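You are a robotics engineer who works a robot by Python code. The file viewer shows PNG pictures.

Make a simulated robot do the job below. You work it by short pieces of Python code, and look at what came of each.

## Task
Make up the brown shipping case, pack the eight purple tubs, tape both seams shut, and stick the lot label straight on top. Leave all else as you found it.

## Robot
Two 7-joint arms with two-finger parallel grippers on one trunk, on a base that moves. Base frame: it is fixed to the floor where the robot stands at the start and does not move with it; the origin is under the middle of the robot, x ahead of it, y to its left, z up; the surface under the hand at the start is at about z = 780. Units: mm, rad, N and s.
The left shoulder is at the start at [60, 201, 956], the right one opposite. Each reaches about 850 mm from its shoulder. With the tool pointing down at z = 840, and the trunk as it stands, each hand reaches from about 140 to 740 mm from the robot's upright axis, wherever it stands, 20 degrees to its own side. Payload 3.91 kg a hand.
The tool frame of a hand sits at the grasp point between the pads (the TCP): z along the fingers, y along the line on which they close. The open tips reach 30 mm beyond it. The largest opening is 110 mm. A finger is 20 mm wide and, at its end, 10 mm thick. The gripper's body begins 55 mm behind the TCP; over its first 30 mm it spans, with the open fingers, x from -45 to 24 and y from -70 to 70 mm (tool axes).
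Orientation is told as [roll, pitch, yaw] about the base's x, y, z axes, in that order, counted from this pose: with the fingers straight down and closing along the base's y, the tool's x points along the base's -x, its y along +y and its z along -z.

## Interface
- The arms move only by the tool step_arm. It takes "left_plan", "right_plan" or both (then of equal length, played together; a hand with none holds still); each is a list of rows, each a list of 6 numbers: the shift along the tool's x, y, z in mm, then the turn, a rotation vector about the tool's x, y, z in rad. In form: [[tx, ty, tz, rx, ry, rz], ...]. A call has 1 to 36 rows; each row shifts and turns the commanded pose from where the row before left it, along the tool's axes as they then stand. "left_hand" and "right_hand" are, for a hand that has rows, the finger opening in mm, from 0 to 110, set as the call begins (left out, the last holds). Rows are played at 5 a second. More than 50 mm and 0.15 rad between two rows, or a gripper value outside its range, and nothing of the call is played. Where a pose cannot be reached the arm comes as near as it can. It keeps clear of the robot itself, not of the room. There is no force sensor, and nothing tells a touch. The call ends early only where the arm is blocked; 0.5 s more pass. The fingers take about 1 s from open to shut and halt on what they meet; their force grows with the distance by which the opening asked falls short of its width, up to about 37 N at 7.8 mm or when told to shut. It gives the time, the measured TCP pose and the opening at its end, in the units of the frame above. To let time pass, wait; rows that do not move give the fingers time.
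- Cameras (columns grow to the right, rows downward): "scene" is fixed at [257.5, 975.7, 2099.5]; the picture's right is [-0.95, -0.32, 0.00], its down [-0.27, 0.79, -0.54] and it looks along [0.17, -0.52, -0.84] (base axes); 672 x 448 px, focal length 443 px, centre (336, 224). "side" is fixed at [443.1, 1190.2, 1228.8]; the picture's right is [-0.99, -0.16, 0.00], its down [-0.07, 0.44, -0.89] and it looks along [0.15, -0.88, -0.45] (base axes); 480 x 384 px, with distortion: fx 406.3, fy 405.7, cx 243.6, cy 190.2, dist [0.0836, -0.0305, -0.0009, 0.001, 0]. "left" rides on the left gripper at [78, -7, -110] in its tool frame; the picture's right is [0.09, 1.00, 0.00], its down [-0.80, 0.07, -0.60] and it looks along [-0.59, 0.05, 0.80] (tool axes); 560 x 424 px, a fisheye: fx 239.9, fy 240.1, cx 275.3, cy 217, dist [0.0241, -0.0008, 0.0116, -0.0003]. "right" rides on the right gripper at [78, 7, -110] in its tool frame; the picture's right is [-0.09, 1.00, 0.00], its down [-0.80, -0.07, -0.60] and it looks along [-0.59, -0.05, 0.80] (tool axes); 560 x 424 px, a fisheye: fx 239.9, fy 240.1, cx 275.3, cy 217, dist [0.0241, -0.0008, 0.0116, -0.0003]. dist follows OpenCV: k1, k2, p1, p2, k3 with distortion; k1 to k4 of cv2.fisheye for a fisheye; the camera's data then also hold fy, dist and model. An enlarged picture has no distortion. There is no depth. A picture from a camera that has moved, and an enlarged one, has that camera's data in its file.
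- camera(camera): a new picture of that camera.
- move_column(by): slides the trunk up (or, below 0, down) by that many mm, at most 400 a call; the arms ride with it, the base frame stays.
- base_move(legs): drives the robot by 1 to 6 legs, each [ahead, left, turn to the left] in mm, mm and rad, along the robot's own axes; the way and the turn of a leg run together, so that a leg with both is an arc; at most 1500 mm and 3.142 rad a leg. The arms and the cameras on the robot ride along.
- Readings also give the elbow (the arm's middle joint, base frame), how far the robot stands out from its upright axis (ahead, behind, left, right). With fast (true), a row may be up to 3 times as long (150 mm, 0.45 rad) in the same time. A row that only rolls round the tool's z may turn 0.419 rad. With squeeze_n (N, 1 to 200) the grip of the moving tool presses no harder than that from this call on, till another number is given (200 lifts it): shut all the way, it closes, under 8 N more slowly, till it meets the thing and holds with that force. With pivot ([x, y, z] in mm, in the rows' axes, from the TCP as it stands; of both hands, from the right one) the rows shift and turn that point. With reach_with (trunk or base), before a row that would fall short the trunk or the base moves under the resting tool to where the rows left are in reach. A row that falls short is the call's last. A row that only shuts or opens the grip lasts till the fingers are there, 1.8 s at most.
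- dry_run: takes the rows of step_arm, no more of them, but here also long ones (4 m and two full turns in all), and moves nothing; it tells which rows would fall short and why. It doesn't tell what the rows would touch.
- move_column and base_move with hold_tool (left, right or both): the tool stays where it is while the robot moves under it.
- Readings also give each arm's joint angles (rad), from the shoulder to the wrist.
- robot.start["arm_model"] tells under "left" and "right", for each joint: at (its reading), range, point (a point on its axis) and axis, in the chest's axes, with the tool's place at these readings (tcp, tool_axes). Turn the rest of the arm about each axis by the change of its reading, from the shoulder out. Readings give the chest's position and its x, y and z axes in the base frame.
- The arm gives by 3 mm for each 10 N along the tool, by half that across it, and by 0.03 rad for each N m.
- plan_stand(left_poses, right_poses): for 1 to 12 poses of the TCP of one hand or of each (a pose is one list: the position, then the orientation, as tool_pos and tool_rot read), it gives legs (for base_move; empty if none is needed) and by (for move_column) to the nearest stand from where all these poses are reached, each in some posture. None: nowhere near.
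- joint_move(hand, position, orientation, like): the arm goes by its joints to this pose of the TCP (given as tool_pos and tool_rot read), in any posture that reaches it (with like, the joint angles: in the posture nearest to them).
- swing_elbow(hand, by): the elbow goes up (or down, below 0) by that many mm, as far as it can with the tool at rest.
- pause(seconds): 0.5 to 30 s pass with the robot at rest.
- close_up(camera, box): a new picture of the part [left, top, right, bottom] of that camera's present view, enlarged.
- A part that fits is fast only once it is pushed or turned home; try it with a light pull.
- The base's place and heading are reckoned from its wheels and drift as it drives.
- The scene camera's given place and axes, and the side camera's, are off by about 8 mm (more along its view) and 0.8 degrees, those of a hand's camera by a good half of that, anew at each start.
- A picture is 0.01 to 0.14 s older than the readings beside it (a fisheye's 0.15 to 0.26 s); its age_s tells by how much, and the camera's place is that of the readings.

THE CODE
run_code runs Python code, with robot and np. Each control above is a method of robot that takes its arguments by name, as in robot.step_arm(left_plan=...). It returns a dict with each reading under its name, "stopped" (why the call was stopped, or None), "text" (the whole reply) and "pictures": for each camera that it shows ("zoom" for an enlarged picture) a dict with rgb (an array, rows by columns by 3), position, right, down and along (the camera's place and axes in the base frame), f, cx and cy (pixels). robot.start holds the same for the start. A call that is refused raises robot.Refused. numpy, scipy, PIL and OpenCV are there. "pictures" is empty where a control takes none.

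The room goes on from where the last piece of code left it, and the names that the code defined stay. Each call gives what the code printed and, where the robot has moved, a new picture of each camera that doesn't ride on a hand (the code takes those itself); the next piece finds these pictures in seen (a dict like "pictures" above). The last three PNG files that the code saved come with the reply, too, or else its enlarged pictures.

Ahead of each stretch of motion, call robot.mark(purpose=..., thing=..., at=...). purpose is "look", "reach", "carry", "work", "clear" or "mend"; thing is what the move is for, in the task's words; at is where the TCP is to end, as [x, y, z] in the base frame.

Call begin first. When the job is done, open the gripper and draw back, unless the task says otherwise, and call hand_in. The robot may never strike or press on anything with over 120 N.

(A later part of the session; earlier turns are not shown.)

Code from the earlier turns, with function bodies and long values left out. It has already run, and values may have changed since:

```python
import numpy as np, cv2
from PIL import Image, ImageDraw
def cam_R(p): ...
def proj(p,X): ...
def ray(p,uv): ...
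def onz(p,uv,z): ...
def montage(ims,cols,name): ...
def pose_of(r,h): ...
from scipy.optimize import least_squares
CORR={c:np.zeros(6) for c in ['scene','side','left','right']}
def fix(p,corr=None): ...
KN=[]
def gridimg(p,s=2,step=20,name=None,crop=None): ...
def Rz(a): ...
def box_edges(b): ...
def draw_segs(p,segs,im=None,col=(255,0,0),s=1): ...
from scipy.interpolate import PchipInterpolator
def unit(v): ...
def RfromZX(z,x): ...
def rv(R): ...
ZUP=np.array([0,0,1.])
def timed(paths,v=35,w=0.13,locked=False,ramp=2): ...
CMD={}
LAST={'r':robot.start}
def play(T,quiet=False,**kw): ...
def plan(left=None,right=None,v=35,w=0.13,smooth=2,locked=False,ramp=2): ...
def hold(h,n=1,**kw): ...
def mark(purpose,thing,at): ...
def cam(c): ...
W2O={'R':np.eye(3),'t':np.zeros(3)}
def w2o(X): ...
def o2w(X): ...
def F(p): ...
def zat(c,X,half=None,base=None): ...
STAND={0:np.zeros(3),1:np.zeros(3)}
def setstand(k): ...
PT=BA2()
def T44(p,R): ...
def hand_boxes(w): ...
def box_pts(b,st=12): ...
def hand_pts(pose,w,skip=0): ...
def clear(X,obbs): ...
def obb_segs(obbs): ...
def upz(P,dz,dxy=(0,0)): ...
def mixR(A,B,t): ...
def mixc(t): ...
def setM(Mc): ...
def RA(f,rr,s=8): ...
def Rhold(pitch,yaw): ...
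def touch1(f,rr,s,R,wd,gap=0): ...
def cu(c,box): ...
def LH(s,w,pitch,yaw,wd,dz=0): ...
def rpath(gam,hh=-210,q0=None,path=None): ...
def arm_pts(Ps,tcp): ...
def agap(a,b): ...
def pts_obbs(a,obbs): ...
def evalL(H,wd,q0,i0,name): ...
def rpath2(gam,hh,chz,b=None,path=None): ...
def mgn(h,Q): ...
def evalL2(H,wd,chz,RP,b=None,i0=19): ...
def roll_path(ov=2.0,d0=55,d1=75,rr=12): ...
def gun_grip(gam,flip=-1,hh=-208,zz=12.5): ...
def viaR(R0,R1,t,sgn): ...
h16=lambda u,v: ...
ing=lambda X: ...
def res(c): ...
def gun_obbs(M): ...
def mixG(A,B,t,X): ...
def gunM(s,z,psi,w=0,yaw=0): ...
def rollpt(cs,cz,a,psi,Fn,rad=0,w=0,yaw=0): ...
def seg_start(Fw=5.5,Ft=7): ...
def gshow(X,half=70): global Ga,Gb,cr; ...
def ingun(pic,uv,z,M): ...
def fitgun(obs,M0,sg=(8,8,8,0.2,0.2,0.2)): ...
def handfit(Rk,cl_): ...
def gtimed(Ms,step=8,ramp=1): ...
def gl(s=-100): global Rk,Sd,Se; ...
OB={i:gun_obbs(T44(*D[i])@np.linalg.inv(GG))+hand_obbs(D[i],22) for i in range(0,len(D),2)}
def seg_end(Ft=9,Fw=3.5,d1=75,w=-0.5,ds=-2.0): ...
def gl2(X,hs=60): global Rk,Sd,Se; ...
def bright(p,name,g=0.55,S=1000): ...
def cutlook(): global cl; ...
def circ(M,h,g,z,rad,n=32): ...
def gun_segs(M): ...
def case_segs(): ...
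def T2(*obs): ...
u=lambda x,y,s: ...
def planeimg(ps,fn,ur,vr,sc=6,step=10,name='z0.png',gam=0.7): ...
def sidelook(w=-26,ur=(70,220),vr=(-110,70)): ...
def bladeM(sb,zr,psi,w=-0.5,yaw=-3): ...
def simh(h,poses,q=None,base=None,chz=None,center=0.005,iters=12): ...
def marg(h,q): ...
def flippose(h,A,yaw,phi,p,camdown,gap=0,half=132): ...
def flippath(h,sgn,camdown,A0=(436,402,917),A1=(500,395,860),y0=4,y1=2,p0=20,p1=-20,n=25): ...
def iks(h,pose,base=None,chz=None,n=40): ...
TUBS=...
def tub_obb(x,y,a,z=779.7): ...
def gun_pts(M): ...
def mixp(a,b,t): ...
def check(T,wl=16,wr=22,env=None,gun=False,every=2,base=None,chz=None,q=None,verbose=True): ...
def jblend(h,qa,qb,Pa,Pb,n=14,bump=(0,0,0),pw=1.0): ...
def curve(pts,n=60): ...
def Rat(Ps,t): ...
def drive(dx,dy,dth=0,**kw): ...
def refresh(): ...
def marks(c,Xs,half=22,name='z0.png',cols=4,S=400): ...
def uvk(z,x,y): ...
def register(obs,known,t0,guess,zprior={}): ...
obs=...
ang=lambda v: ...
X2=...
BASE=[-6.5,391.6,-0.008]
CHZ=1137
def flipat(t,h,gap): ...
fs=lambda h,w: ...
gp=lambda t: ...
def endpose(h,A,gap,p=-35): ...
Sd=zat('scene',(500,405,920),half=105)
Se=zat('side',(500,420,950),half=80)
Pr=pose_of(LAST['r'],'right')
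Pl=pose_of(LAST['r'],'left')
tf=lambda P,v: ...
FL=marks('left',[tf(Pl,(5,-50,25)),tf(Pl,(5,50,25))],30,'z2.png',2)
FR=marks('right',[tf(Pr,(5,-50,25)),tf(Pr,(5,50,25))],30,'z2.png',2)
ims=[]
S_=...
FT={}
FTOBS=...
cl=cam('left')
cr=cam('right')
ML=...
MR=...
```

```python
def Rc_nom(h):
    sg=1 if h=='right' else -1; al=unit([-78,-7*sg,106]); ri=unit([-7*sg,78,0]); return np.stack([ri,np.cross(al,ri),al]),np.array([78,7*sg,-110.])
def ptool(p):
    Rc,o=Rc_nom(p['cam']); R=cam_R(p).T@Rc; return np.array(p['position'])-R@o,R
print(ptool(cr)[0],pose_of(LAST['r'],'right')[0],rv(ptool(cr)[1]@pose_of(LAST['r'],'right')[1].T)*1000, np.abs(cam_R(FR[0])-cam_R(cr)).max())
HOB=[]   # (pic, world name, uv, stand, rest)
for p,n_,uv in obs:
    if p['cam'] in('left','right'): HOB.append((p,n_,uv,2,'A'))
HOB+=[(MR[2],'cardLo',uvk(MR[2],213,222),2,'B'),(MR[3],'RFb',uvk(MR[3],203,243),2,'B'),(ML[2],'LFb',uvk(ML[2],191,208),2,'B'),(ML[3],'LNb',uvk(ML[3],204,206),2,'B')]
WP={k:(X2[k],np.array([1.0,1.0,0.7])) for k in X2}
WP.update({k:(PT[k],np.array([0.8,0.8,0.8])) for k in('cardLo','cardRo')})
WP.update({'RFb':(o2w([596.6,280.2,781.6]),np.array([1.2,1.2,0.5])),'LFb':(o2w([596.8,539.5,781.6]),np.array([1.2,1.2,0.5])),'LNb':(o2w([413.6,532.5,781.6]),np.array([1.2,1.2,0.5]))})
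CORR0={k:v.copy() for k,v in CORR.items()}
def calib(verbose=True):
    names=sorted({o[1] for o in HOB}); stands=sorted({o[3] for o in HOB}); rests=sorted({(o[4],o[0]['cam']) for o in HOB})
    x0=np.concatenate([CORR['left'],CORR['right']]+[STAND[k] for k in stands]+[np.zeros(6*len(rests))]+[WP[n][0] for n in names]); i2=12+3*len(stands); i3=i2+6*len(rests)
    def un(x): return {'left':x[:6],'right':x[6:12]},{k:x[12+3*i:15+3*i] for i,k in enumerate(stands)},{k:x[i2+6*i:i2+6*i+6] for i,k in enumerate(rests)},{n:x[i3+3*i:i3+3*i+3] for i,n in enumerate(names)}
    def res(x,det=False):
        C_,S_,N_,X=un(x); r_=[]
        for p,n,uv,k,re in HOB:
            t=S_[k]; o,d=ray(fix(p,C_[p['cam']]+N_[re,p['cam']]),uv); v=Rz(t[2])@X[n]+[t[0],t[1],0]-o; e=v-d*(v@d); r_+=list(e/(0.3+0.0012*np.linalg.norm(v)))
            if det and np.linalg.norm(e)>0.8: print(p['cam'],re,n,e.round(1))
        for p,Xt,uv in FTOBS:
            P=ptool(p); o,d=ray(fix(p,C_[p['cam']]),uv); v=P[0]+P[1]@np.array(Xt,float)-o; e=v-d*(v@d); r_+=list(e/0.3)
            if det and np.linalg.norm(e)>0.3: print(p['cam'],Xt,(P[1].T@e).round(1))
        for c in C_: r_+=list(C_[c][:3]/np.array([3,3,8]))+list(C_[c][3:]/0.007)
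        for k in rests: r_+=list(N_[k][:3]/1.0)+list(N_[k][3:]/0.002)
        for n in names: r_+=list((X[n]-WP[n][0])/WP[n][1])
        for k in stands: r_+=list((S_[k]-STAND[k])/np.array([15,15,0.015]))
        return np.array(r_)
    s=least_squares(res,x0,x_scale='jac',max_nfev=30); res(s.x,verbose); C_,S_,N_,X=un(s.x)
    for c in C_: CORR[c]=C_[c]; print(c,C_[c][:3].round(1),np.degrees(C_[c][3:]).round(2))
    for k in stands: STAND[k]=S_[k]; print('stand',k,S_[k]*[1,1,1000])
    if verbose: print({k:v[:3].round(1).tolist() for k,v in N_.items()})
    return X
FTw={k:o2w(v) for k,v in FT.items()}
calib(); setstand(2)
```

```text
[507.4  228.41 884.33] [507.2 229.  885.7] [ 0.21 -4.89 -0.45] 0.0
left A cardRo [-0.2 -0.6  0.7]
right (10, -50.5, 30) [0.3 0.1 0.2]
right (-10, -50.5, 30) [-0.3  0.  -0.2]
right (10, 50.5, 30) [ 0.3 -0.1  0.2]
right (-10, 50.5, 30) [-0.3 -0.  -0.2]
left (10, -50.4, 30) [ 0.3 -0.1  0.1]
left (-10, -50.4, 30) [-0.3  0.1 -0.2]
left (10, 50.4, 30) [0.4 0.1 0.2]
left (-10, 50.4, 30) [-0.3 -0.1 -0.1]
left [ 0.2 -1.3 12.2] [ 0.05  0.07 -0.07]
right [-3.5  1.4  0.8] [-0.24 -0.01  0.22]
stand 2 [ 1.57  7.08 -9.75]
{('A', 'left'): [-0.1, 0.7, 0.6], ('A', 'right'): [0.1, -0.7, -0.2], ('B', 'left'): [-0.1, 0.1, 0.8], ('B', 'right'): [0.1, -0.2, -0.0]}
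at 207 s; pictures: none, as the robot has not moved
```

```python
from scipy.ndimage import map_coordinates, gaussian_filter, gaussian_filter1d
SH={'a':51.8,'b':34.5,'n':5.0,'top':827.0,'sk':10.0}
def outline(sh,m=96):
    th=np.linspace(0,2*np.pi,720,endpoint=False); c,s=np.cos(th),np.sin(th); e=2/sh['n']
    P=np.stack([sh['a']*np.sign(c)*np.abs(c)**e,sh['b']*np.sign(s)*np.abs(s)**e],1); L=np.concatenate([[0],np.cumsum(np.linalg.norm(np.diff(np.vstack([P,P[:1]]),axis=0),axis=1))])
    q=np.linspace(0,L[-1],m,endpoint=False); Pc=np.vstack([P,P[:1]]); Q=np.stack([np.interp(q,L,Pc[:,0]),np.interp(q,L,Pc[:,1])],1)
    N=np.stack([np.sign(Q[:,0])*np.abs(Q[:,0]/sh['a'])**(sh['n']-1)/sh['a'],np.sign(Q[:,1])*np.abs(Q[:,1]/sh['b'])**(sh['n']-1)/sh['b']],1)
    return Q,N/np.linalg.norm(N,axis=1)[:,None]
def purp(p):
    if 'pp' not in p:
        a=gaussian_filter(np.asarray(p['rgb']).astype(float),(0.7,0.7,0)); p['pp']=(a[...,2]-a[...,1])/(a.sum(-1)+30)
    return p['pp']
def sil(x,sh,o):
    Q,N=outline(sh); R=Rz(np.radians(x[2]))[:2,:2]; Q=Q@R.T+x[:2]; N=N@R.T
    face=((o[:2]-Q)*N).sum(1)>0; z=np.where(face,sh['top']-sh['sk'],sh['top'])
    return np.column_stack([Q,z]),np.column_stack([N,np.zeros(len(N))]),face
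def edges(p,x,sh,rng_):
    f=F(p); X,N,face=sil(x,sh,np.array(f['position'])); ds=np.arange(-rng_,rng_+.01,0.2); uv=proj(f,X[:,None]+N[:,None]*ds[None,:,None]); H,W=p['rgb'].shape[:2]
    v=map_coordinates(purp(p),[uv[...,1],uv[...,0]],order=1,mode='nearest'); g=-gaussian_filter1d(v,2.5,axis=1,order=1); out=[]
    for i in range(len(X)):
        j=int(np.argmax(g[i]*np.exp(-0.5*(ds/(1.2*rng_))**2)))
        if 3<j<len(ds)-4 and (uv[i]>1).all() and (uv[i,:,0]<W-2).all() and (uv[i,:,1]<H-2).all() and v[i,max(j-8,0)]>0.05 and v[i,min(j+10,len(ds)-1)]<0.0: out.append((i,ray(f,uv[i,j])))
    return out
def fittub(ps,x0,free=(),sh=None,rngs=(9,4,2.5),verbose=True):
    sh=dict(sh or SH); x=np.array(x0,float)
    for rg in rngs:
        E=[edges(p,x,sh,rg) for p in ps]
        def res(v):
            s2={**sh,**dict(zip(free,v[3:]))}; r_=[]
            for p,e in zip(ps,E):
                if not e: continue
                X,N,face=sil(v[:3],s2,e[0][1][0])
                for i,(o,d) in e: r_.append(((o+d*(X[i,2]-o[2])/d[2])-X[i])@N[i])
            return np.array(r_+list((v[:3]-x0)/50))
        s=least_squares(res,np.concatenate([x,[sh[k] for k in free]]),loss='soft_l1',f_scale=0.5); x=s.x[:3]; sh.update(dict(zip(free,s.x[3:])))
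    r_=res(s.x)[:-3]
    if verbose: print('tub',x.round(1),{k:round(sh[k],2) for k in free},'n',[len(e) for e in E],'med',np.median(np.abs(r_)).round(2),'p90',np.percentile(np.abs(r_),90).round(2))
    return x,sh
def tubsegs(x,sh=SH):
    Q,_=outline(sh,48); Q=Q@Rz(np.radians(x[2]))[:2,:2].T+x[:2]; S=[]
    for z in(sh['top'],sh['top']-sh['sk']):
        X=np.column_stack([Q,np.full(len(Q),z)]); S+=list(zip(X,np.roll(X,1,0)))
    return S
sc=cam('scene'); sd=cam('side'); TP={}; ims=[]
for k in(3,4,5,6,7,8):
    x0=np.array(TUBS[k],float); x0[:2]=(w2o(Rz(0.0071)@(np.array([x0[0],x0[1],0])-[-1,8.2,0])))[:2]
    z=zat('scene',[x0[0],x0[1],827],half=30,base=sc); ps=[z]
    TP[k],_=fittub(ps,x0,free=('a','b','n','sk')); ims.append(draw_segs(F(z),tubsegs(TP[k],_)))
montage(ims,3,'z0.png')
```

```text
code193:5: RuntimeWarning: divide by zero encountered in power
  P=np.stack([sh['a']*np.sign(c)*np.abs(c)**e,sh['b']*np.sign(s)*np.abs(s)**e],1); L=np.concatenate([[0],np.cumsum(np.linalg.norm(np.diff(np.vstack([P,P[:1]]),axis=0),axis=1))])
code193:5: RuntimeWarning: invalid value encountered in multiply
  P=np.stack([sh['a']*np.sign(c)*np.abs(c)**e,sh['b']*np.sign(s)*np.abs(s)**e],1); L=np.concatenate([[0],np.cumsum(np.linalg.norm(np.diff(np.vstack([P,P[:1]]),axis=0),axis=1))])
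tub [883.4  20.1 -34. ] {'a': np.float64(51.22), 'b': np.float64(34.04), 'n': np.float64(4.43), 'sk': np.float64(7.7)} n [83] med 0.08 p90 0.22
tub [ 785.6 -212.3  -87.9] {'a': np.float64(51.2), 'b': np.float64(34.03), 'n': np.float64(4.43), 'sk': np.float64(7.71)} n [96] med 0.09 p90 0.15
tub [ 628.7 -216.9  -44.3] {'a': np.float64(51.02), 'b': np.float64(34.05), 'n': np.float64(4.41), 'sk': np.float64(8.1)} n [96] med 0.1 p90 0.13
tub [ 763.1 -416.    14.2] {'a': np.float64(51.18), 'b': np.float64(34.34), 'n': np.float64(4.02), 'sk': np.float64(9.52)} n [96] med 0.12 p90 0.46
tub [ 462.9 -305.5  -24.4] {'a': np.float64(51.28), 'b': np.float64(34.74), 'n': np.float64(4.27), 'sk': np.float64(7.52)} n [96] med 0.1 p90 0.28
code193:7: RuntimeWarning: divide by zero encountered in power
  N=np.stack([np.sign(Q[:,0])*np.abs(Q[:,0]/sh['a'])**(sh['n']-1)/sh['a'],np.sign(Q[:,1])*np.abs(Q[:,1]/sh['b'])**(sh['n']-1)/sh['b']],1)
code193:7: RuntimeWarning: invalid value encountered in multiply
  N=np.stack([np.sign(Q[:,0])*np.abs(Q[:,0]/sh['a'])**(sh['n']-1)/sh['a'],np.sign(Q[:,1])*np.abs(Q[:,1]/sh['b'])**(sh['n']-1)/sh['b']],1)
tub [ 297.1 -289.6   88.6] {'a': np.float64(52.56), 'b': np.float64(35.22), 'n': np.float64(4.48), 'sk': np.float64(10.0)} n [29] med 0.08 p90 0.12
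at 207 s; pictures: none, as the robot has not moved
```

```python
SH.update(a=51.2,b=34.05,n=4.43,sk=7.8)
def edges(p,x,sh,rng_):
    f=F(p); X,N,face=sil(x,sh,np.array(f['position'])); ds=np.arange(-rng_,rng_+.01,0.2); uv=proj(f,X[:,None]+N[:,None]*ds[None,:,None]); H,W=p['rgb'].shape[:2]
    v=map_coordinates(purp(p),[uv[...,1],uv[...,0]],order=1,mode='nearest'); g=-gaussian_filter1d(v,2.5,axis=1,order=1); out=[]
    for i in range(len(X)):
        j=int(np.argmax(g[i]*np.exp(-0.5*(ds/(1.2*rng_))**2))); a_,b_=v[i,max(j-8,0)],v[i,min(j+9,len(ds)-1)]
        if 3<j<len(ds)-4 and (uv[i]>1).all() and (uv[i,:,0]<W-2).all() and (uv[i,:,1]<H-2).all() and a_>0.03 and b_<0.0 and a_-b_>0.06: out.append((i,ray(f,uv[i,j])))
    return out
for k in(4,6,8):
    x0=TP[k]; ps=[zat('scene',[x0[0],x0[1],827],half=30,base=sc),zat('side',[x0[0],x0[1],827],half=40,base=sd)]
    x,s_=fittub(ps,x0,free=('top',))
for k in(3,4,5,6,7,8):
    x0=TP[k]; TP[k],_=fittub([zat('scene',[x0[0],x0[1],827],half=30,base=sc)],x0)
cr=cam('right'); ims=[]
for k,x0 in((1,[453,194,0]),(2,[634,203,77])):
    z=zat('scene',[x0[0],x0[1],827],half=30,base=sc); TP[k],_=fittub([z,cr],x0,free=('top',)); ims+=[draw_segs(F(z),tubsegs(TP[k],_))]
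ims.append(draw_segs(F(cr),tubsegs(TP[1],_)+tubsegs(TP[2],_),s=1.2)); montage(ims,3,'z0.png')
```

```text
tub [ 785.3 -211.6  -87.8] {'top': np.float64(827.82)} n [96, 72] med 0.1 p90 0.33
tub [ 762.2 -413.5   14.2] {'top': np.float64(828.81)} n [96, 41] med 0.34 p90 1.46
tub [ 298.2 -289.5   88.6] {'top': np.float64(828.5)} n [31, 73] med 0.28 p90 0.89
tub [883.5  20.2 -34. ] {} n [96] med 0.1 p90 0.14
tub [ 785.6 -212.4  -87.9] {} n [96] med 0.07 p90 0.16
tub [ 628.6 -216.8  -44.3] {} n [96] med 0.1 p90 0.13
tub [ 762.9 -415.4   14.1] {} n [96] med 0.48 p90 1.68
tub [ 462.9 -305.7  -24.4] {} n [96] med 0.3 p90 0.7
tub [ 298.3 -291.    88.6] {} n [30] med 0.06 p90 0.15
tub [453.6 192.8  -0.5] {'top': np.float64(826.42)} n [47, 95] med 0.48 p90 1.11
tub [636.7 204.4  75.5] {'top': np.float64(826.24)} n [57, 41] med 0.19 p90 0.82
at 207 s; pictures: none, as the robot has not moved
```

```python
SH['top']=827.5
TPw={k:np.array([*o2w([v[0],v[1],0])[:2],v[2]-np.degrees(STAND[2][2])]) for k,v in TP.items()}
def tubo(k): v=TPw[k]; return np.array([*w2o([v[0],v[1],0])[:2],v[2]+np.degrees(np.arctan2(W2O['R'][1,0],W2O['R'][0,0]))])
def gripat(xy,camdir,lean,dz=0):
    """camdir: heading (deg) toward which the camera stands; lean: hand top toward the camera side"""
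    a=np.radians(camdir); l=np.radians(lean); xh=np.array([np.cos(a),np.sin(a),0]); z=-ZUP*np.cos(l)-xh*np.sin(l)
    R=RfromZX(z,xh); return (np.array([xy[0],xy[1],823.7+dz])-20*z,R)
CASE={'c':np.array([506,406.1]),'aw':2.2,'as':0.1}
def cpt(w,s):
    a=np.radians(CASE['aw']); b=np.radians(CASE['as']); return CASE['c']+w*np.array([np.cos(a),np.sin(a)])+s*np.array([-np.sin(b),np.cos(b)])
def case_open_obbs(top=998.5):
    O=[]; cy=(CASE['aw']+CASE['as'])/2
    for sg in(1,-1):
        O.append((T44([*cpt(sg*90.2,0),0],Rz(np.radians(CASE['as']))),(-1.95,1.95,-130,130,779.7,top)))
        O.append((T44([*cpt(0,sg*130.1),0],Rz(np.radians(CASE['aw']))),(-90,90,-1.95,1.95,779.7,top-4)))
    return O
PST=[200,170,-0.008]
def best(h,pose,base,q0=None):
    q0=[0.3,0.9,0,1.2,0,1.0,0] if q0 is None else q0; out=[]
    for q7 in(-2,0,2):
        q=np.array(q0,float); q[6]=q7; o=simh(h,[pose],q,base,1137,center=0.05,iters=60)[0]; out.append(o)
    return min(out,key=lambda o:o[1]+100*o[2]+0.01*abs(o[0][6]))
for k in(3,4,5,6,7,8):
    x=tubo(k)
    for cd in(x[2]+90,x[2]-90):
        for ln in(5,-22,22):
            o=best('right',gripat(x,cd,ln),PST); print(k,'cam',round((cd+180)%360-180),'lean',ln,o[0].round(2),'ERR %.0f'%o[1] if o[1]>1 or o[2]>0.01 else '')
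for nm,w,s in(('FL',44,58),('FR',44,-58),('NL',-44,58),('NR',-44,-58)):
    for cd,ln in(((180,5),(0,-22)) if w>0 else ((0,5),(180,-22))):
        for dz in(8,235):
            o=best('right',gripat(cpt(w,s),cd,ln,dz),PST); print(nm,cd,ln,dz,o[0].round(2),o[3][3].round(),'ERR %.0f'%o[1] if o[1]>1 or o[2]>0.01 else '')
```

```text
3 cam 56 lean 5 [-0.11  1.67 -0.58  0.18  0.17  1.4   2.26] 
3 cam 56 lean -22 [-0.08  1.35 -0.4   0.87  0.52  0.79  1.8 ] 
3 cam 56 lean 22 [-0.16  1.96  0.    0.03 -0.76  1.77 -3.  ] ERR 136
3 cam -124 lean 5 [-0.01  1.45  0.02  0.58 -0.34  1.09 -0.83] 
3 cam -124 lean -22 [ 0.01  2.03 -0.47  0.03 -0.22  2.01 -0.9 ] ERR 230
3 cam -124 lean 22 [ 0.16  1.32  0.2   0.87 -0.27  0.76 -0.98] 
4 cam 2 lean 5 [-0.04  1.39 -1.06  0.91  0.75  1.14  2.47] 
4 cam 2 lean -22 [ 0.04  1.08 -0.65  1.43  1.04  0.42  1.88] 
4 cam 2 lean 22 [ 0.24  1.57 -0.86  0.21  0.39  1.67  2.78] 
4 cam -178 lean 5 [ 0.42  1.07  0.09  1.14 -0.53  0.79 -0.09] 
4 cam -178 lean -22 [ 0.3   1.54 -0.07  0.2  -0.38  1.67 -0.28] 
4 cam -178 lean 22 [ 0.5   0.97  0.12  1.43 -0.68  0.32  0.03] 
5 cam 46 lean 5 [-0.09  1.02 -0.79  1.69  0.48  0.55  1.57] 
5 cam 46 lean -22 [ 0.53  0.78 -0.22  1.77  0.68  0.43  1.01] 
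5 cam 46 lean 22 [-0.28  1.26 -1.    1.57  0.4   0.75  1.82] 
5 cam -134 lean 5 [ 0.7   0.8   0.22  1.74 -0.79  0.54 -0.7 ] 
5 cam -134 lean -22 [ 0.31  0.95 -0.03  1.57 -0.87  0.91 -0.44] 
5 cam -134 lean 22 [ 0.95  0.8   0.35  1.78 -0.34  0.37 -1.29] 
6 cam 104 lean 5 [ 0.48  1.3  -0.63  0.54  0.29  1.09  0.62] 
6 cam 104 lean -22 [ 0.77  1.82 -0.16  0.03  0.12  2.01  0.67] ERR 267
6 cam 104 lean 22 [ 0.23  1.28 -0.92  0.93  0.4   0.66  0.65] 
6 cam -76 lean 5 [ 0.66  1.55  0.18  0.03 -0.4   1.56 -2.52] ERR 59
6 cam -76 lean -22 [ 0.59  1.12  0.03  0.93 -0.87  0.76 -1.88] 
6 cam -76 lean 22 [ 0.87  1.71 -0.36  0.03  0.58  1.95  3.  ] ERR 200
7 cam 66 lean 5 [ 0.42  0.7  -0.6   2.02  0.31  0.2   0.86] 
7 cam 66 lean -22 [ 0.91  0.69 -0.28  1.8   0.52  0.68  0.42] 
7 cam 66 lean 22 [ 0.03  0.96 -0.9   2.09  0.35  0.07  1.11] 
7 cam -114 lean 5 [ 1.12  0.62  0.17  1.96 -0.6   0.39 -1.62] 
7 cam -114 lean -22 [ 0.17  0.84 -0.7   2.09 -1.24  0.17 -0.52] 
7 cam -114 lean 22 [ 1.51  0.74  0.52  1.8  -0.35  0.64 -2.02] 
8 cam 179 lean 5 [ 1.61  0.51  0.15  2.27 -1.02  0.01 -0.48] 
8 cam 179 lean -22 [ 0.91  0.62 -0.28  2.16 -0.95  0.42 -0.16] 
8 cam 179 lean 22 [ 1.16  0.68 -0.66  2.25 -1.49 -0.8  -0.06] 
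8 cam -1 lean 5 [ 0.96  0.56 -0.45  2.25  0.76  0.08  1.11] 
8 cam -1 lean -22 [ 1.37  0.6  -0.4   2.25  1.6   0.64 -0.07] 
8 cam -1 lean 22 [ 0.37  0.89 -0.98  2.16  0.68  0.33  1.51] 
FL 180 5 8 [-1.2   1.58 -0.37  0.98  0.19  0.88  0.99] [ 380.  265. 1241.] 
FL 180 5 235 [-1.23  1.23 -0.34  0.89  0.08  1.31  1.02] [ 365.  209. 1348.] 
FL 0 -22 8 [-1.14  1.53 -0.02  1.13 -0.71  0.76 -1.48] [ 399.  251. 1256.] 
FL 0 -22 235 [-1.12  1.14  0.15  1.09 -0.67  1.19 -1.68] [ 393.  178. 1364.] 
FR 180 5 8 [-1.21  1.38 -0.45  1.5   0.36  0.59  0.71] [ 377.  237. 1303.] 
FR 180 5 235 [-1.23  0.92 -0.39  1.43  0.04  1.07  0.9 ] [ 349.  134. 1417.] 
FR 0 -22 8 [-1.17  1.34 -0.2   1.63 -0.79  0.42 -1.34] [ 386.  225. 1315.] 
FR 0 -22 235 [-0.98  0.84  0.18  1.6  -0.77  1.   -1.59] [ 398.   86. 1420.] 
NL 0 5 8 [-0.94  1.52  0.29  1.13 -0.5   0.92 -1.73] [ 458.  217. 1247.] 
NL 0 5 235 [-0.98  1.16  0.38  1.05 -0.4   1.36 -1.76] [ 430.  163. 1353.] 
NL 180 -22 8 [-1.04  1.6  -0.1   0.93  0.28  1.13  0.89] [ 431.  243. 1229.] 
NL 180 -22 235 [-1.07  1.23 -0.03  0.88  0.2   1.52  1.06] [ 410.  191. 1339.] 
NR 0 5 8 [-0.78  1.31  0.26  1.62 -0.66  0.68 -1.63] [ 490.  151. 1299.] 
NR 0 5 235 [-0.76  0.88  0.48  1.55 -0.46  1.19 -1.73] [ 446.   60. 1402.] 
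NR 180 -22 8 [-0.97  1.37 -0.17  1.45  0.34  0.88  0.66] [ 445.  199. 1296.] 
NR 180 -22 235 [-1.02  0.92 -0.1   1.42  0.2   1.32  0.89] [ 399.  110. 1409.]
at 207 s; pictures: none, as the robot has not moved
```

```python
def tubsO_(skip=()): return [tub_obb(*tubo(k)) for k in TPw if k not in skip and k not in PACKED]
PACKED={}
GUNO=gun_obbs(T44(w2o([770,-39.5,810]),Rz(np.radians(6.3))))
G1=gripat(tubo(1),tubo(1)[2]-90,5); pg=upz(G1,40)
Lpark=(np.array([235,890,1050.]),flippose('left',(0,0,0),0,-180,-62,False)[1])
T=plan(right=[(np.array([492,212,893.]),mixR(CMD['right'][1],pg[1],0.4)),pg],left=[(np.array([470,690,950.]),mixR(CMD['left'][1],Lpark[1],0.35)),Lpark],v=42)
O=check(T,wl=100,wr=110,env=case_open_obbs()+tubsO_()+GUNO,base=BASE,chz=CHZ,every=1)
print(O['left'][-1][3].round())
```

```text
0 L env 32 R env 16 arms 279 hands 313 armenv 84 62 l [ 0.94  1.18  0.81  1.47 -0.24  0.93 -1.82] r [ 0.98  1.57  1.3   1.4  -0.92  1.16 -1.39]
1 L env 55 R env 19 arms 279 hands 339 armenv 104 66 l [ 0.97  1.12  0.82  1.48 -0.25  0.97 -1.81] r [ 0.98  1.53  1.28  1.43 -0.94  1.14 -1.36]
2 L env 88 R env 23 arms 279 hands 379 armenv 135 67 l [ 1.01  1.03  0.82  1.49 -0.25  1.03 -1.81] r [ 0.97  1.47  1.24  1.48 -0.97  1.11 -1.3 ]
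3 L env 121 R env 28 arms 279 hands 418 armenv 164 65 l [ 1.06  0.95  0.83  1.51 -0.26  1.08 -1.83] r [ 0.95  1.41  1.21  1.52 -1.    1.09 -1.25]
4 L env 150 R env 32 arms 279 hands 455 armenv 192 64 l [ 1.14  0.86  0.85  1.56 -0.26  1.12 -1.86] r [ 0.93  1.35  1.17  1.56 -1.03  1.07 -1.19]
5 L env 178 R env 32 arms 279 hands 490 armenv 219 62 l [ 1.22  0.78  0.86  1.6  -0.26  1.15 -1.9 ] r [ 0.91  1.3   1.13  1.6  -1.07  1.05 -1.12]
6 L env 204 R env 31 arms 279 hands 521 armenv 246 59 l [ 1.32  0.7   0.88  1.64 -0.25  1.19 -1.96] r [ 0.88  1.25  1.09  1.63 -1.11  1.04 -1.06]
7 L env 231 R env 30 arms 279 hands 546 armenv 275 56 l [ 1.41  0.63  0.9   1.67 -0.25  1.22 -2.03] r [ 0.85  1.21  1.05  1.67 -1.15  1.03 -0.99]
8 L env 258 R env 29 arms 279 hands 572 armenv 306 53 l [ 1.51  0.56  0.92  1.68 -0.24  1.26 -2.11] r [ 0.81  1.16  1.    1.7  -1.19  1.02 -0.92]
9 L env 289 R env 27 arms 279 hands 599 armenv 328 50 l [ 1.61  0.49  0.93  1.68 -0.23  1.3  -2.2 ] r [ 0.77  1.12  0.96  1.74 -1.23  1.02 -0.85]
10 L env 321 R env 26 arms 279 hands 627 armenv 328 46 l [ 1.71  0.43  0.93  1.67 -0.22  1.34 -2.29] r [ 0.73  1.09  0.91  1.77 -1.27  1.03 -0.77]
11 L env 344 R env 26 arms 279 hands 646 armenv 328 44 l [ 1.76  0.4   0.93  1.65 -0.22  1.36 -2.36] r [ 0.7   1.07  0.88  1.78 -1.3   1.03 -0.73]
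12 L env 355 R env 25 arms 279 hands 655 armenv 328 43 l [ 1.79  0.38  0.92  1.64 -0.21  1.38 -2.4 ] r [ 0.68  1.06  0.86  1.79 -1.31  1.04 -0.7 ]
[[  53.  537.  986.]
 [  54.  592. 1137.]
 [  46.  659. 1213.]
 [  28.  815. 1390.]
 [  94.  870. 1339.]
 [ 235.  986. 1231.]
 [ 235.  953. 1169.]]
at 207 s; pictures: none, as the robot has not moved
```

```python
mark('reach','purple tub 1',G1[0])
play(T,right_hand=110)
def looktub(x0,name='z0.png',top=None):
    c=cam('right'); sh=dict(SH)
    if top: sh['top']=top
    uv=proj(F(c),np.array([a for a,b in tubsegs(x0,sh)])); lo=uv.min(0)-18; hi=uv.max(0)+18; ctr=(lo+hi)/2; hf=max(hi-lo)/2
    z=cu('right',[max(0,ctr[0]-hf),max(0,ctr[1]-hf),min(560,ctr[0]+hf),min(424,ctr[1]+hf)]); z['cam']='right'
    x,s2=fittub([z],x0,sh=sh,rngs=(10,5,2.5)); x2,s3=fittub([z],x,free=('top',),sh=sh,rngs=(2.5,))
    P=ptool(c); w_=LAST['r']['right_width']
    im=draw_segs(F(z),tubsegs(x,sh),s=1.5); draw_segs(F(z),[(tf(P,a),tf(P,b)) for bx in hand_boxes(w_)[:2] for a,b in box_edges(bx)],im=im,col=(0,255,0),s=1.5).save(name)
    print('lid centre in tool frame',(P[1].T@(np.array([x2[0],x2[1],s3['top']])-P[0])).round(1),'ptool-CMD',(P[0]-CMD['right'][0]).round(1))
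    return x,P,x2,s3['top']
x,P,x2,top=looktub(tubo(1)); print(tubo(1))
```

```text
left pos [ 233.6  889.2 1050.7] err [-1.4 -0.8  0.7] rot err [-0.01 -0.    0.  ] w 99.7 q [ 1.83  0.38  0.96  1.66 -0.22  1.38 -2.39] elbow [  23.  811. 1392.]
right pos [453.8 190.5 883.3] err [ 0.2 -0.6 -0.3] rot err [0.   0.   0.01] w 110.0 q [ 0.76  1.14  0.98  1.79 -1.4   1.14 -0.69] elbow [ 273.  -57. 1197.]
t 210.3 base [-10.2, 395.3, -0.015] chest [-7.5, 392.9, 1135.8]
tub [452.4 191.   -0.9] {} n [96] med 0.31 p90 0.7
tub [452.4 191.9  -1. ] {'top': np.float64(825.94)} n [96] med 0.05 p90 0.19
lid centre in tool frame [ 2.9  1.5 56.4] ptool-CMD [ 0.5 -1.5 -1.3]
[453.58 192.83  -0.47]
at 210 s; pictures: scene, side, z0.png
```

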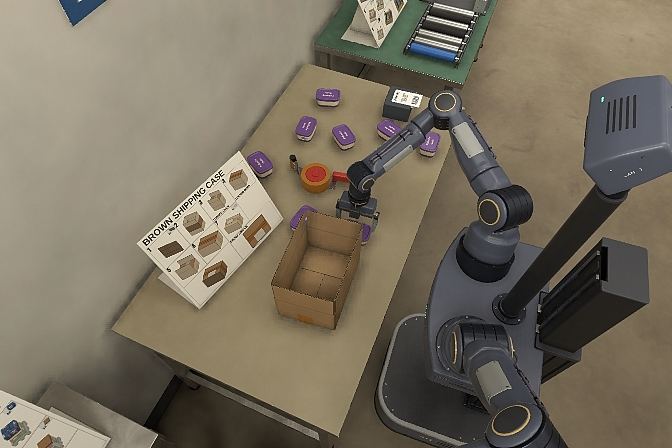

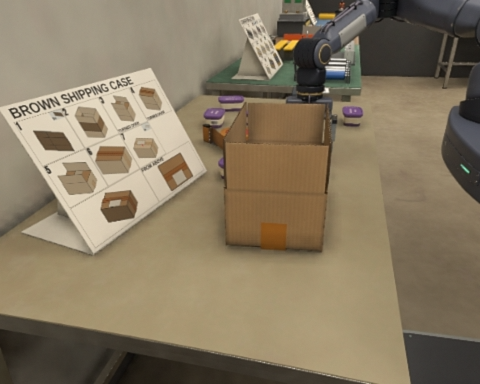

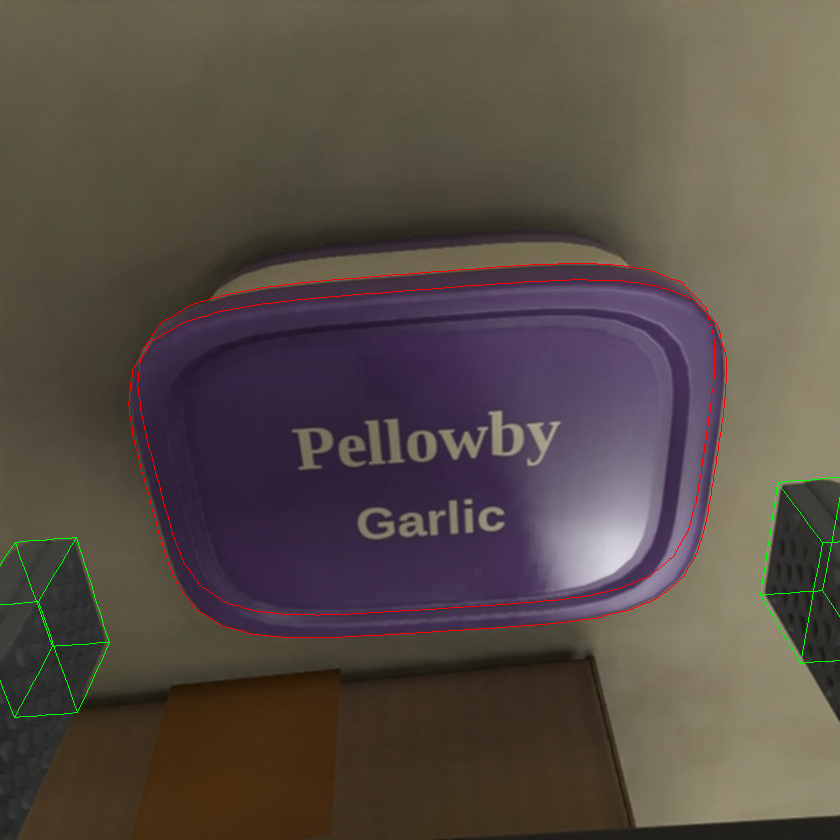

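```python
def grasp(x2,top,P,camdir,lean):
    off=P[0]-CMD['right'][0]; cd=x2[2]+90 if np.cos(np.radians(x2[2]+90-camdir))>0 else x2[2]-90
    Gt=gripat(x2,cd,lean,top-827.5); Gc=(Gt[0]-off,Gt[1]); d=Gc[0][2]-CMD['right'][0][2]
    play({'right':[upz(Gc,-d*0.68),upz(Gc,-d*0.33),upz(Gc,-d*0.1),Gc]},quiet=True)
    hold('right',1,right_hand=98)
    return Gc,cd
Gc,cd=grasp(x2,top,P,-90,5)
x,P,x2,top=looktub(x2)
```

```text
left pos [ 233.7  889.1 1050.7] err [-1.3 -0.9  0.7] rot err [-0.01 -0.    0.  ] w 99.7 q [ 1.83  0.38  0.97  1.66 -0.21  1.38 -2.39] elbow [  23.  814. 1389.]
right pos [450.4 190.6 843.5] err [-1.5 -1.1  0.2] rot err [ 0.01 -0.01  0.01] w 105.3 q [ 0.76  1.21  0.92  1.79 -1.48  1.08 -0.66] elbow [ 275.  -56. 1171.]
t 212.8 base [-10.2, 395.3, -0.015] chest [-6.3, 393.8, 1135.5]
tub [451.6 190.3  -0.8] {} n [85] med 0.53 p90 1.29
tub [451.3 191.7  -0.9] {'top': np.float64(825.52)} n [85] med 0.24 p90 0.38
lid centre in tool frame [-0.8  0.1 16.2] ptool-CMD [-0.6 -2.3 -1.8]
at 213 s; pictures: scene, side, z0.png
```

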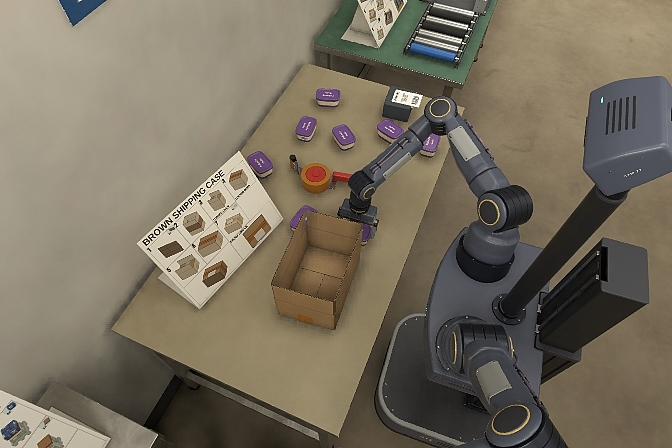

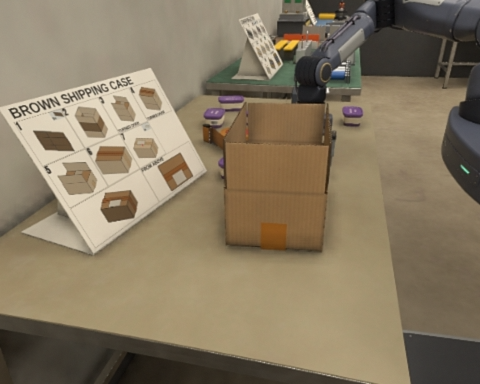

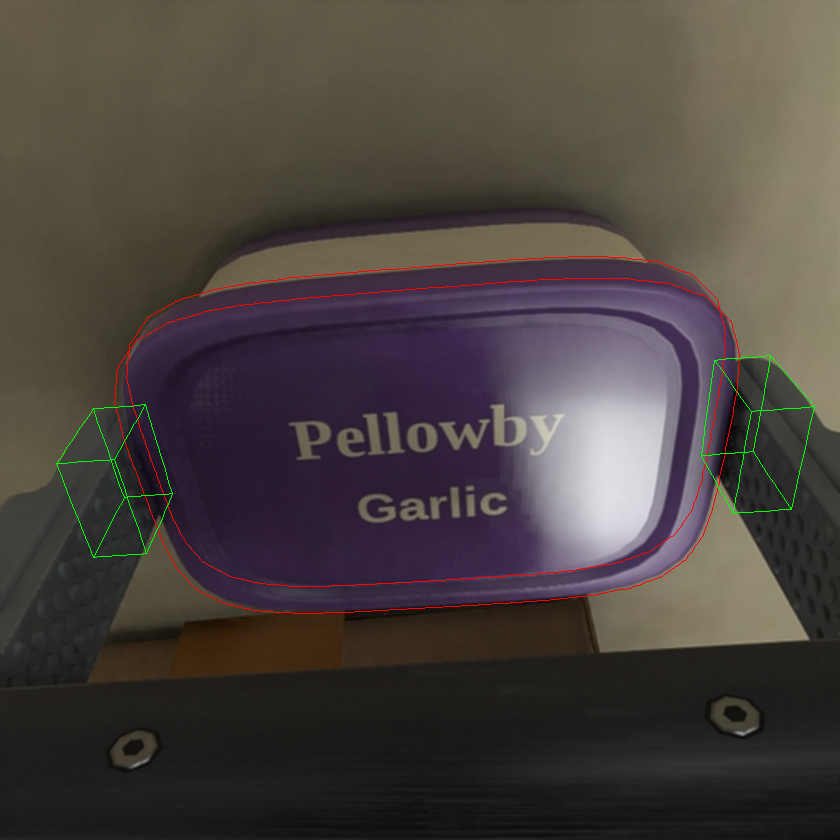

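```python
c=cam('right'); P=ptool(c)
Z_=marks('right',[tf(P,(0,-52,18)),tf(P,(0,52,18))],22,'z0.png',2,S=700)
ims=[]
for z in Z_:
    zz=dict(z); zz['rgb']=(255*(np.asarray(z['rgb'])/255.)**0.45).astype(np.uint8)
    ims.append(draw_segs(F(zz),[(tf(P,a),tf(P,b)) for bx in hand_boxes(105.3)[:2] for a,b in box_edges(bx)],s=1.3))
montage(ims,2,'z0.png')
```

```text
right 0 pred 363 357
right 1 pred 339 355
at 213 s; pictures: z0.png
```

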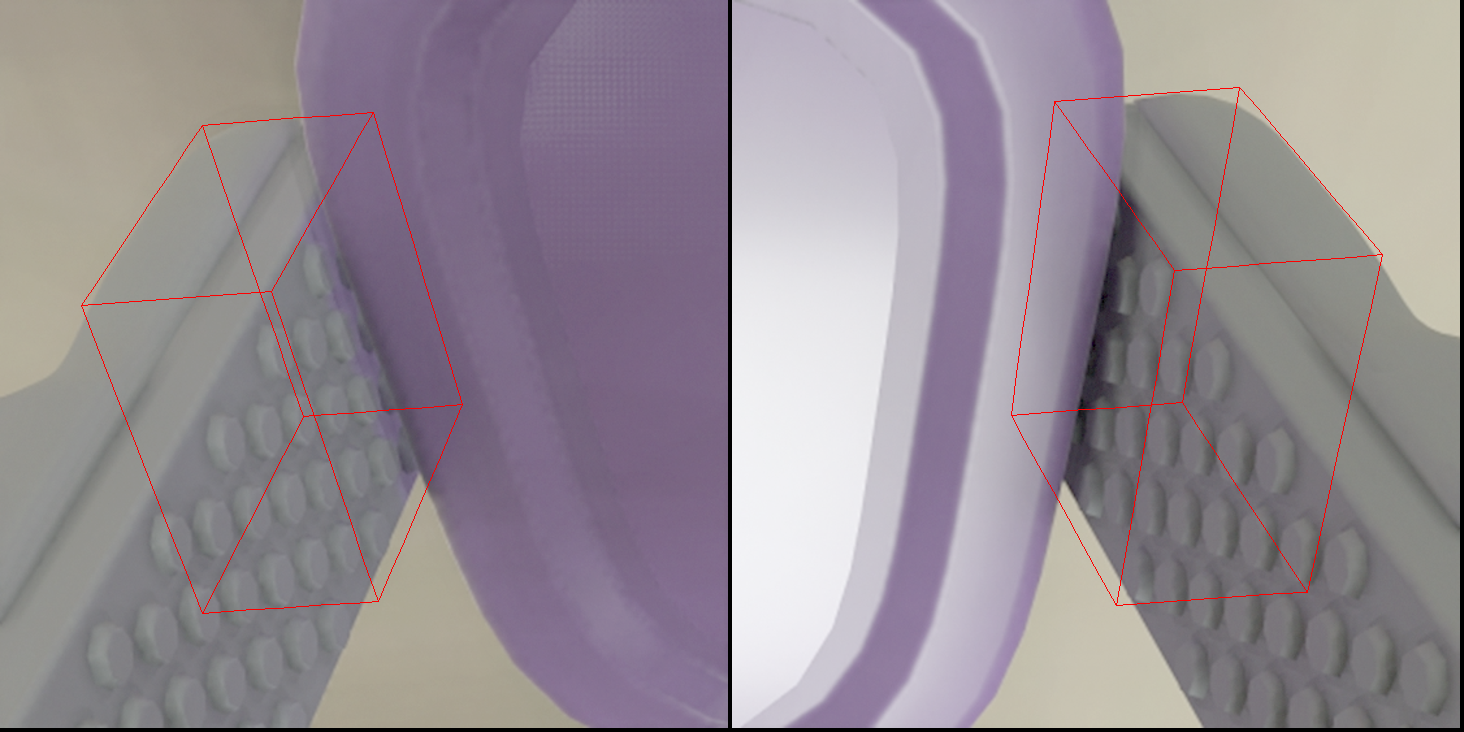

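```python
def held_pts(P,lean):
    """the held tub's box for a hand pose"""
    G=gripat((0,0),0,lean); M=T44(*P)@np.linalg.inv(T44(*G)); return box_pts((-35.5,35.5,-52.7,52.7,779.7,827.7),12)@M[:3,:3].T+M[:3,3]
def unwrap_to(a,b): return a+((b-a+180)%360-180)
def slotpose(w,s,cd,lean,dz): return gripat(cpt(w,s),cd+1.0,lean,dz)
def path_cd(pts,cds,leans,n=70):
    """pts: tub xy + dz; smooth curve with heading and lean keyed to the points"""
    pts=np.array(pts,float); d=np.linalg.norm(np.diff(pts,axis=0),axis=1)+0.5*np.abs(np.diff(cds))+1e-3; s=np.concatenate([[0],np.cumsum(d)]); t=np.linspace(0,s[-1],n)
    V=PchipInterpolator(s,np.column_stack([pts,cds,leans]))(t); return [gripat(v[:2],v[3],v[4],v[2]) for v in V]
def checkR(T,lean=None,w=106,base=None,every=1,env=None,verbose=True,q0=None):
    env=env or (case_open_obbs()+tubsO_(skip=(CUR,))+GUNO+list(PACKED.values())); O=simh('right',T['right'],q0,base or BASE,CHZ); rows=[]
    ol=simh('left',[CMD['left']],None,base or BASE,CHZ)[0]; al=arm_pts(ol[3],CMD['left'][0]); prev=np.array(LAST['r']['right_joint angles']) if q0 is None else q0
    for i,(P,o) in enumerate(zip(T['right'],O)):
        a=arm_pts(o[3],P[0]); rows.append((clear(hand_pts(P,w),env),clear(held_pts(P,lean),env) if lean is not None else 999,agap(a,al),o[1],np.abs(o[0]-prev).max(),marg('right',o[0]))); prev=o[0]
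        if verbose and (i%every==0 or i==len(O)-1): print(i,P[0].round(),'hand %.0f tub %.0f arms %.0f err %.0f dq %.2f m %.2f'%rows[-1],o[0].round(2))
    r_=np.array(rows); print(len(O),'rows; min hand %.1f tub %.1f arms %.0f; max err %.1f dq %.2f; margin %.2f'%(r_[:,0].min(),r_[:,1].min(),r_[:,2].min(),r_[:,3].max(),r_[:,4].max(),r_[:,5].min()),'q end',O[-1][0].round(2)); return O
CUR=1; x0=Gc[0][:2]+20*Gc[1][:2,2]; dz0=Gc[0][2]+20*Gc[1][2,2]-823.7
pts=[(*x0,dz0),(*x0,dz0+40),(x0[0]+3,x0[1],170),(472,222,240),(515,350,262),(*cpt(34,42),238),(*cpt(38,49),170),(*cpt(43,55),80),(*cpt(44,56.5),40)]
cds=[cd,cd,cd-15,cd-40,-165,-179,-179,-179,-179]
D=path_cd(pts,cds,[5]*9); D[0]=CMD['right']
T=timed({'right':D},v=42,w=0.135,ramp=2); O=checkR(T,5)
```

```text
0 [452. 192. 857.] hand 39 tub 41 arms 279 err 0 dq 0.03 m 0.87 [ 0.74  1.18  0.92  1.78 -1.45  1.09 -0.65]
1 [452. 192. 883.] hand 39 tub 41 arms 279 err 0 dq 0.06 m 0.85 [ 0.74  1.13  0.96  1.8  -1.39  1.12 -0.67]
2 [452. 192. 923.] hand 39 tub 40 arms 279 err 0 dq 0.09 m 0.84 [ 0.74  1.04  1.02  1.81 -1.3   1.17 -0.66]
3 [453. 192. 963.] hand 49 tub 37 arms 279 err 0 dq 0.09 m 0.80 [ 0.73  0.96  1.07  1.81 -1.21  1.21 -0.6 ]
4 [ 454.  192. 1003.] hand 55 tub 30 arms 279 err 0 dq 0.09 m 0.76 [ 0.72  0.88  1.11  1.8  -1.12  1.25 -0.52]
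5 [ 457.  195. 1036.] hand 45 tub 22 arms 279 err 0 dq 0.10 m 0.72 [ 0.7   0.81  1.14  1.77 -1.04  1.29 -0.42]
6 [ 461.  203. 1058.] hand 42 tub 11 arms 279 err 0 dq 0.12 m 0.70 [ 0.65  0.76  1.13  1.73 -1.    1.31 -0.3 ]
7 [ 467.  213. 1076.] hand 50 tub 17 arms 279 err 0 dq 0.13 m 0.68 [ 0.59  0.73  1.11  1.7  -0.96  1.33 -0.17]
8 [ 473.  225. 1086.] hand 58 tub 28 arms 279 err 0 dq 0.14 m 0.67 [ 0.53  0.72  1.07  1.66 -0.94  1.33 -0.03]
9 [ 481.  245. 1093.] hand 66 tub 32 arms 279 err 0 dq 0.15 m 0.67 [ 0.44  0.73  1.03  1.62 -0.93  1.34  0.12]
10 [ 489.  270. 1098.] hand 76 tub 39 arms 279 err 0 dq 0.16 m 0.65 [ 0.33  0.75  0.98  1.57 -0.93  1.35  0.28]
11 [ 499.  301. 1103.] hand 81 tub 44 arms 279 err 0 dq 0.16 m 0.64 [ 0.21  0.79  0.92  1.5  -0.93  1.37  0.44]
12 [ 510.  337. 1105.] hand 80 tub 47 arms 279 err 0 dq 0.16 m 0.61 [ 0.09  0.84  0.86  1.41 -0.93  1.39  0.61]
13 [ 520.  376. 1104.] hand 86 tub 50 arms 279 err 0 dq 0.14 m 0.59 [-0.04  0.91  0.81  1.3  -0.94  1.42  0.75]
14 [ 529.  414. 1098.] hand 84 tub 42 arms 279 err 0 dq 0.11 m 0.58 [-0.15  0.98  0.76  1.19 -0.94  1.43  0.86]
15 [ 538.  449. 1082.] hand 61 tub 27 arms 279 err 0 dq 0.11 m 0.58 [-0.23  1.07  0.72  1.09 -0.95  1.43  0.94]
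16 [ 541.  454. 1043.] hand 25 tub 15 arms 279 err 0 dq 0.08 m 0.65 [-0.23  1.13  0.69  1.11 -0.97  1.36  0.96]
17 [ 543.  457. 1003.] hand 10 tub 13 arms 279 err 0 dq 0.08 m 0.73 [-0.22  1.18  0.65  1.13 -1.    1.28  0.98]
18 [545. 460. 963.] hand 7 tub 11 arms 278 err 0 dq 0.07 m 0.80 [-0.21  1.24  0.62  1.13 -1.03  1.21  0.99]
19 [547. 463. 923.] hand 4 tub 9 arms 277 err 0 dq 0.07 m 0.75 [-0.21  1.31  0.58  1.12 -1.05  1.15  1.  ]
20 [548. 464. 897.] hand 3 tub 8 arms 276 err 0 dq 0.05 m 0.70 [-0.2   1.36  0.56  1.1  -1.07  1.1   1.01]
21 [548. 464. 884.] hand 3 tub 8 arms 276 err 0 dq 0.02 m 0.68 [-0.2   1.38  0.54  1.1  -1.07  1.08  1.01]
22 rows; min hand 2.9 tub 7.9 arms 276; max err 0.0 dq 0.16; margin 0.58 q end [-0.2   1.38  0.54  1.1  -1.07  1.08  1.01]
at 213 s; pictures: none, as the robot has not moved
```

```python
pts=[(*x0,dz0),(*x0,dz0+40),(x0[0]+2,x0[1]-3,180),(468,214,246),(515,350,264),(*cpt(34,42),240),(*cpt(38,48),170),(*cpt(42,52),72)]
cds=[cd,cd,cd-12,cd-38,-165,-179,-179,-179]
D=path_cd(pts,cds,[5]*8); D[0]=CMD['right']
T=timed({'right':D},v=42,w=0.135,ramp=2); O=checkR(T,5,verbose=False)
mark('carry','purple tub 1 into the case',slotpose(44,57.5,-180,5,8)[0])
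play(T,squeeze_n=22)
def inner_segs():
    S=[]; C_=[(88.25,128.2),(88.25,-128.2),(-88.25,-128.2),(-88.25,128.2)]
    for (a,b),(c,d) in zip(C_,C_[1:]+C_[:1]):
        for z in(787.5,906): S.append((np.array([*cpt(a,b),z]),np.array([*cpt(c,d),z])))
        S.append((np.array([*cpt(a,b),787.5]),np.array([*cpt(a,b),906])))
    return S
def lookcase():
    global cr,Sd
    cr=cam('right'); zz=dict(cr); zz['rgb']=(255*(np.asarray(cr['rgb'])/255.)**0.6).astype(np.uint8); draw_segs(F(zz),inner_segs(),s=2).save('z0.png')
    Sd=zat('scene',[*CASE['c'],900],half=95); draw_segs(F(Sd),obb_segs(case_open_obbs()),s=1.5).save('z1.png')
    P=ptool(cr); print('ptool-CMD',(P[0]-CMD['right'][0]).round(1)); return P
P=lookcase()
```

```text
21 rows; min hand 7.4 tub 9.9 arms 277; max err 0.0 dq 0.18; margin 0.57 q end [-0.2   1.31  0.56  1.13 -1.05  1.12  1.01]
left pos [ 233.8  889.7 1050.4] err [-1.2 -0.3  0.4] rot err [-0.01 -0.    0.  ] w 99.7 q [ 1.83  0.37  0.97  1.66 -0.21  1.38 -2.39] elbow [  27.  811. 1392.]
right pos [546.  460.3 913.3] err [-0.1  0.6 -2.3] rot err [-0. -0.  0.] w 105.4 q [-0.13  1.36  0.72  1.15 -1.21  1.2   1.05] elbow [ 380.  200. 1215.]
t 217.8 base [-10.2, 395.3, -0.015] chest [-6.9, 393.9, 1136.4]
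ptool-CMD [-0.9  0.6 -3.6]
at 218 s; pictures: scene, side, z0.png, z1.png
```

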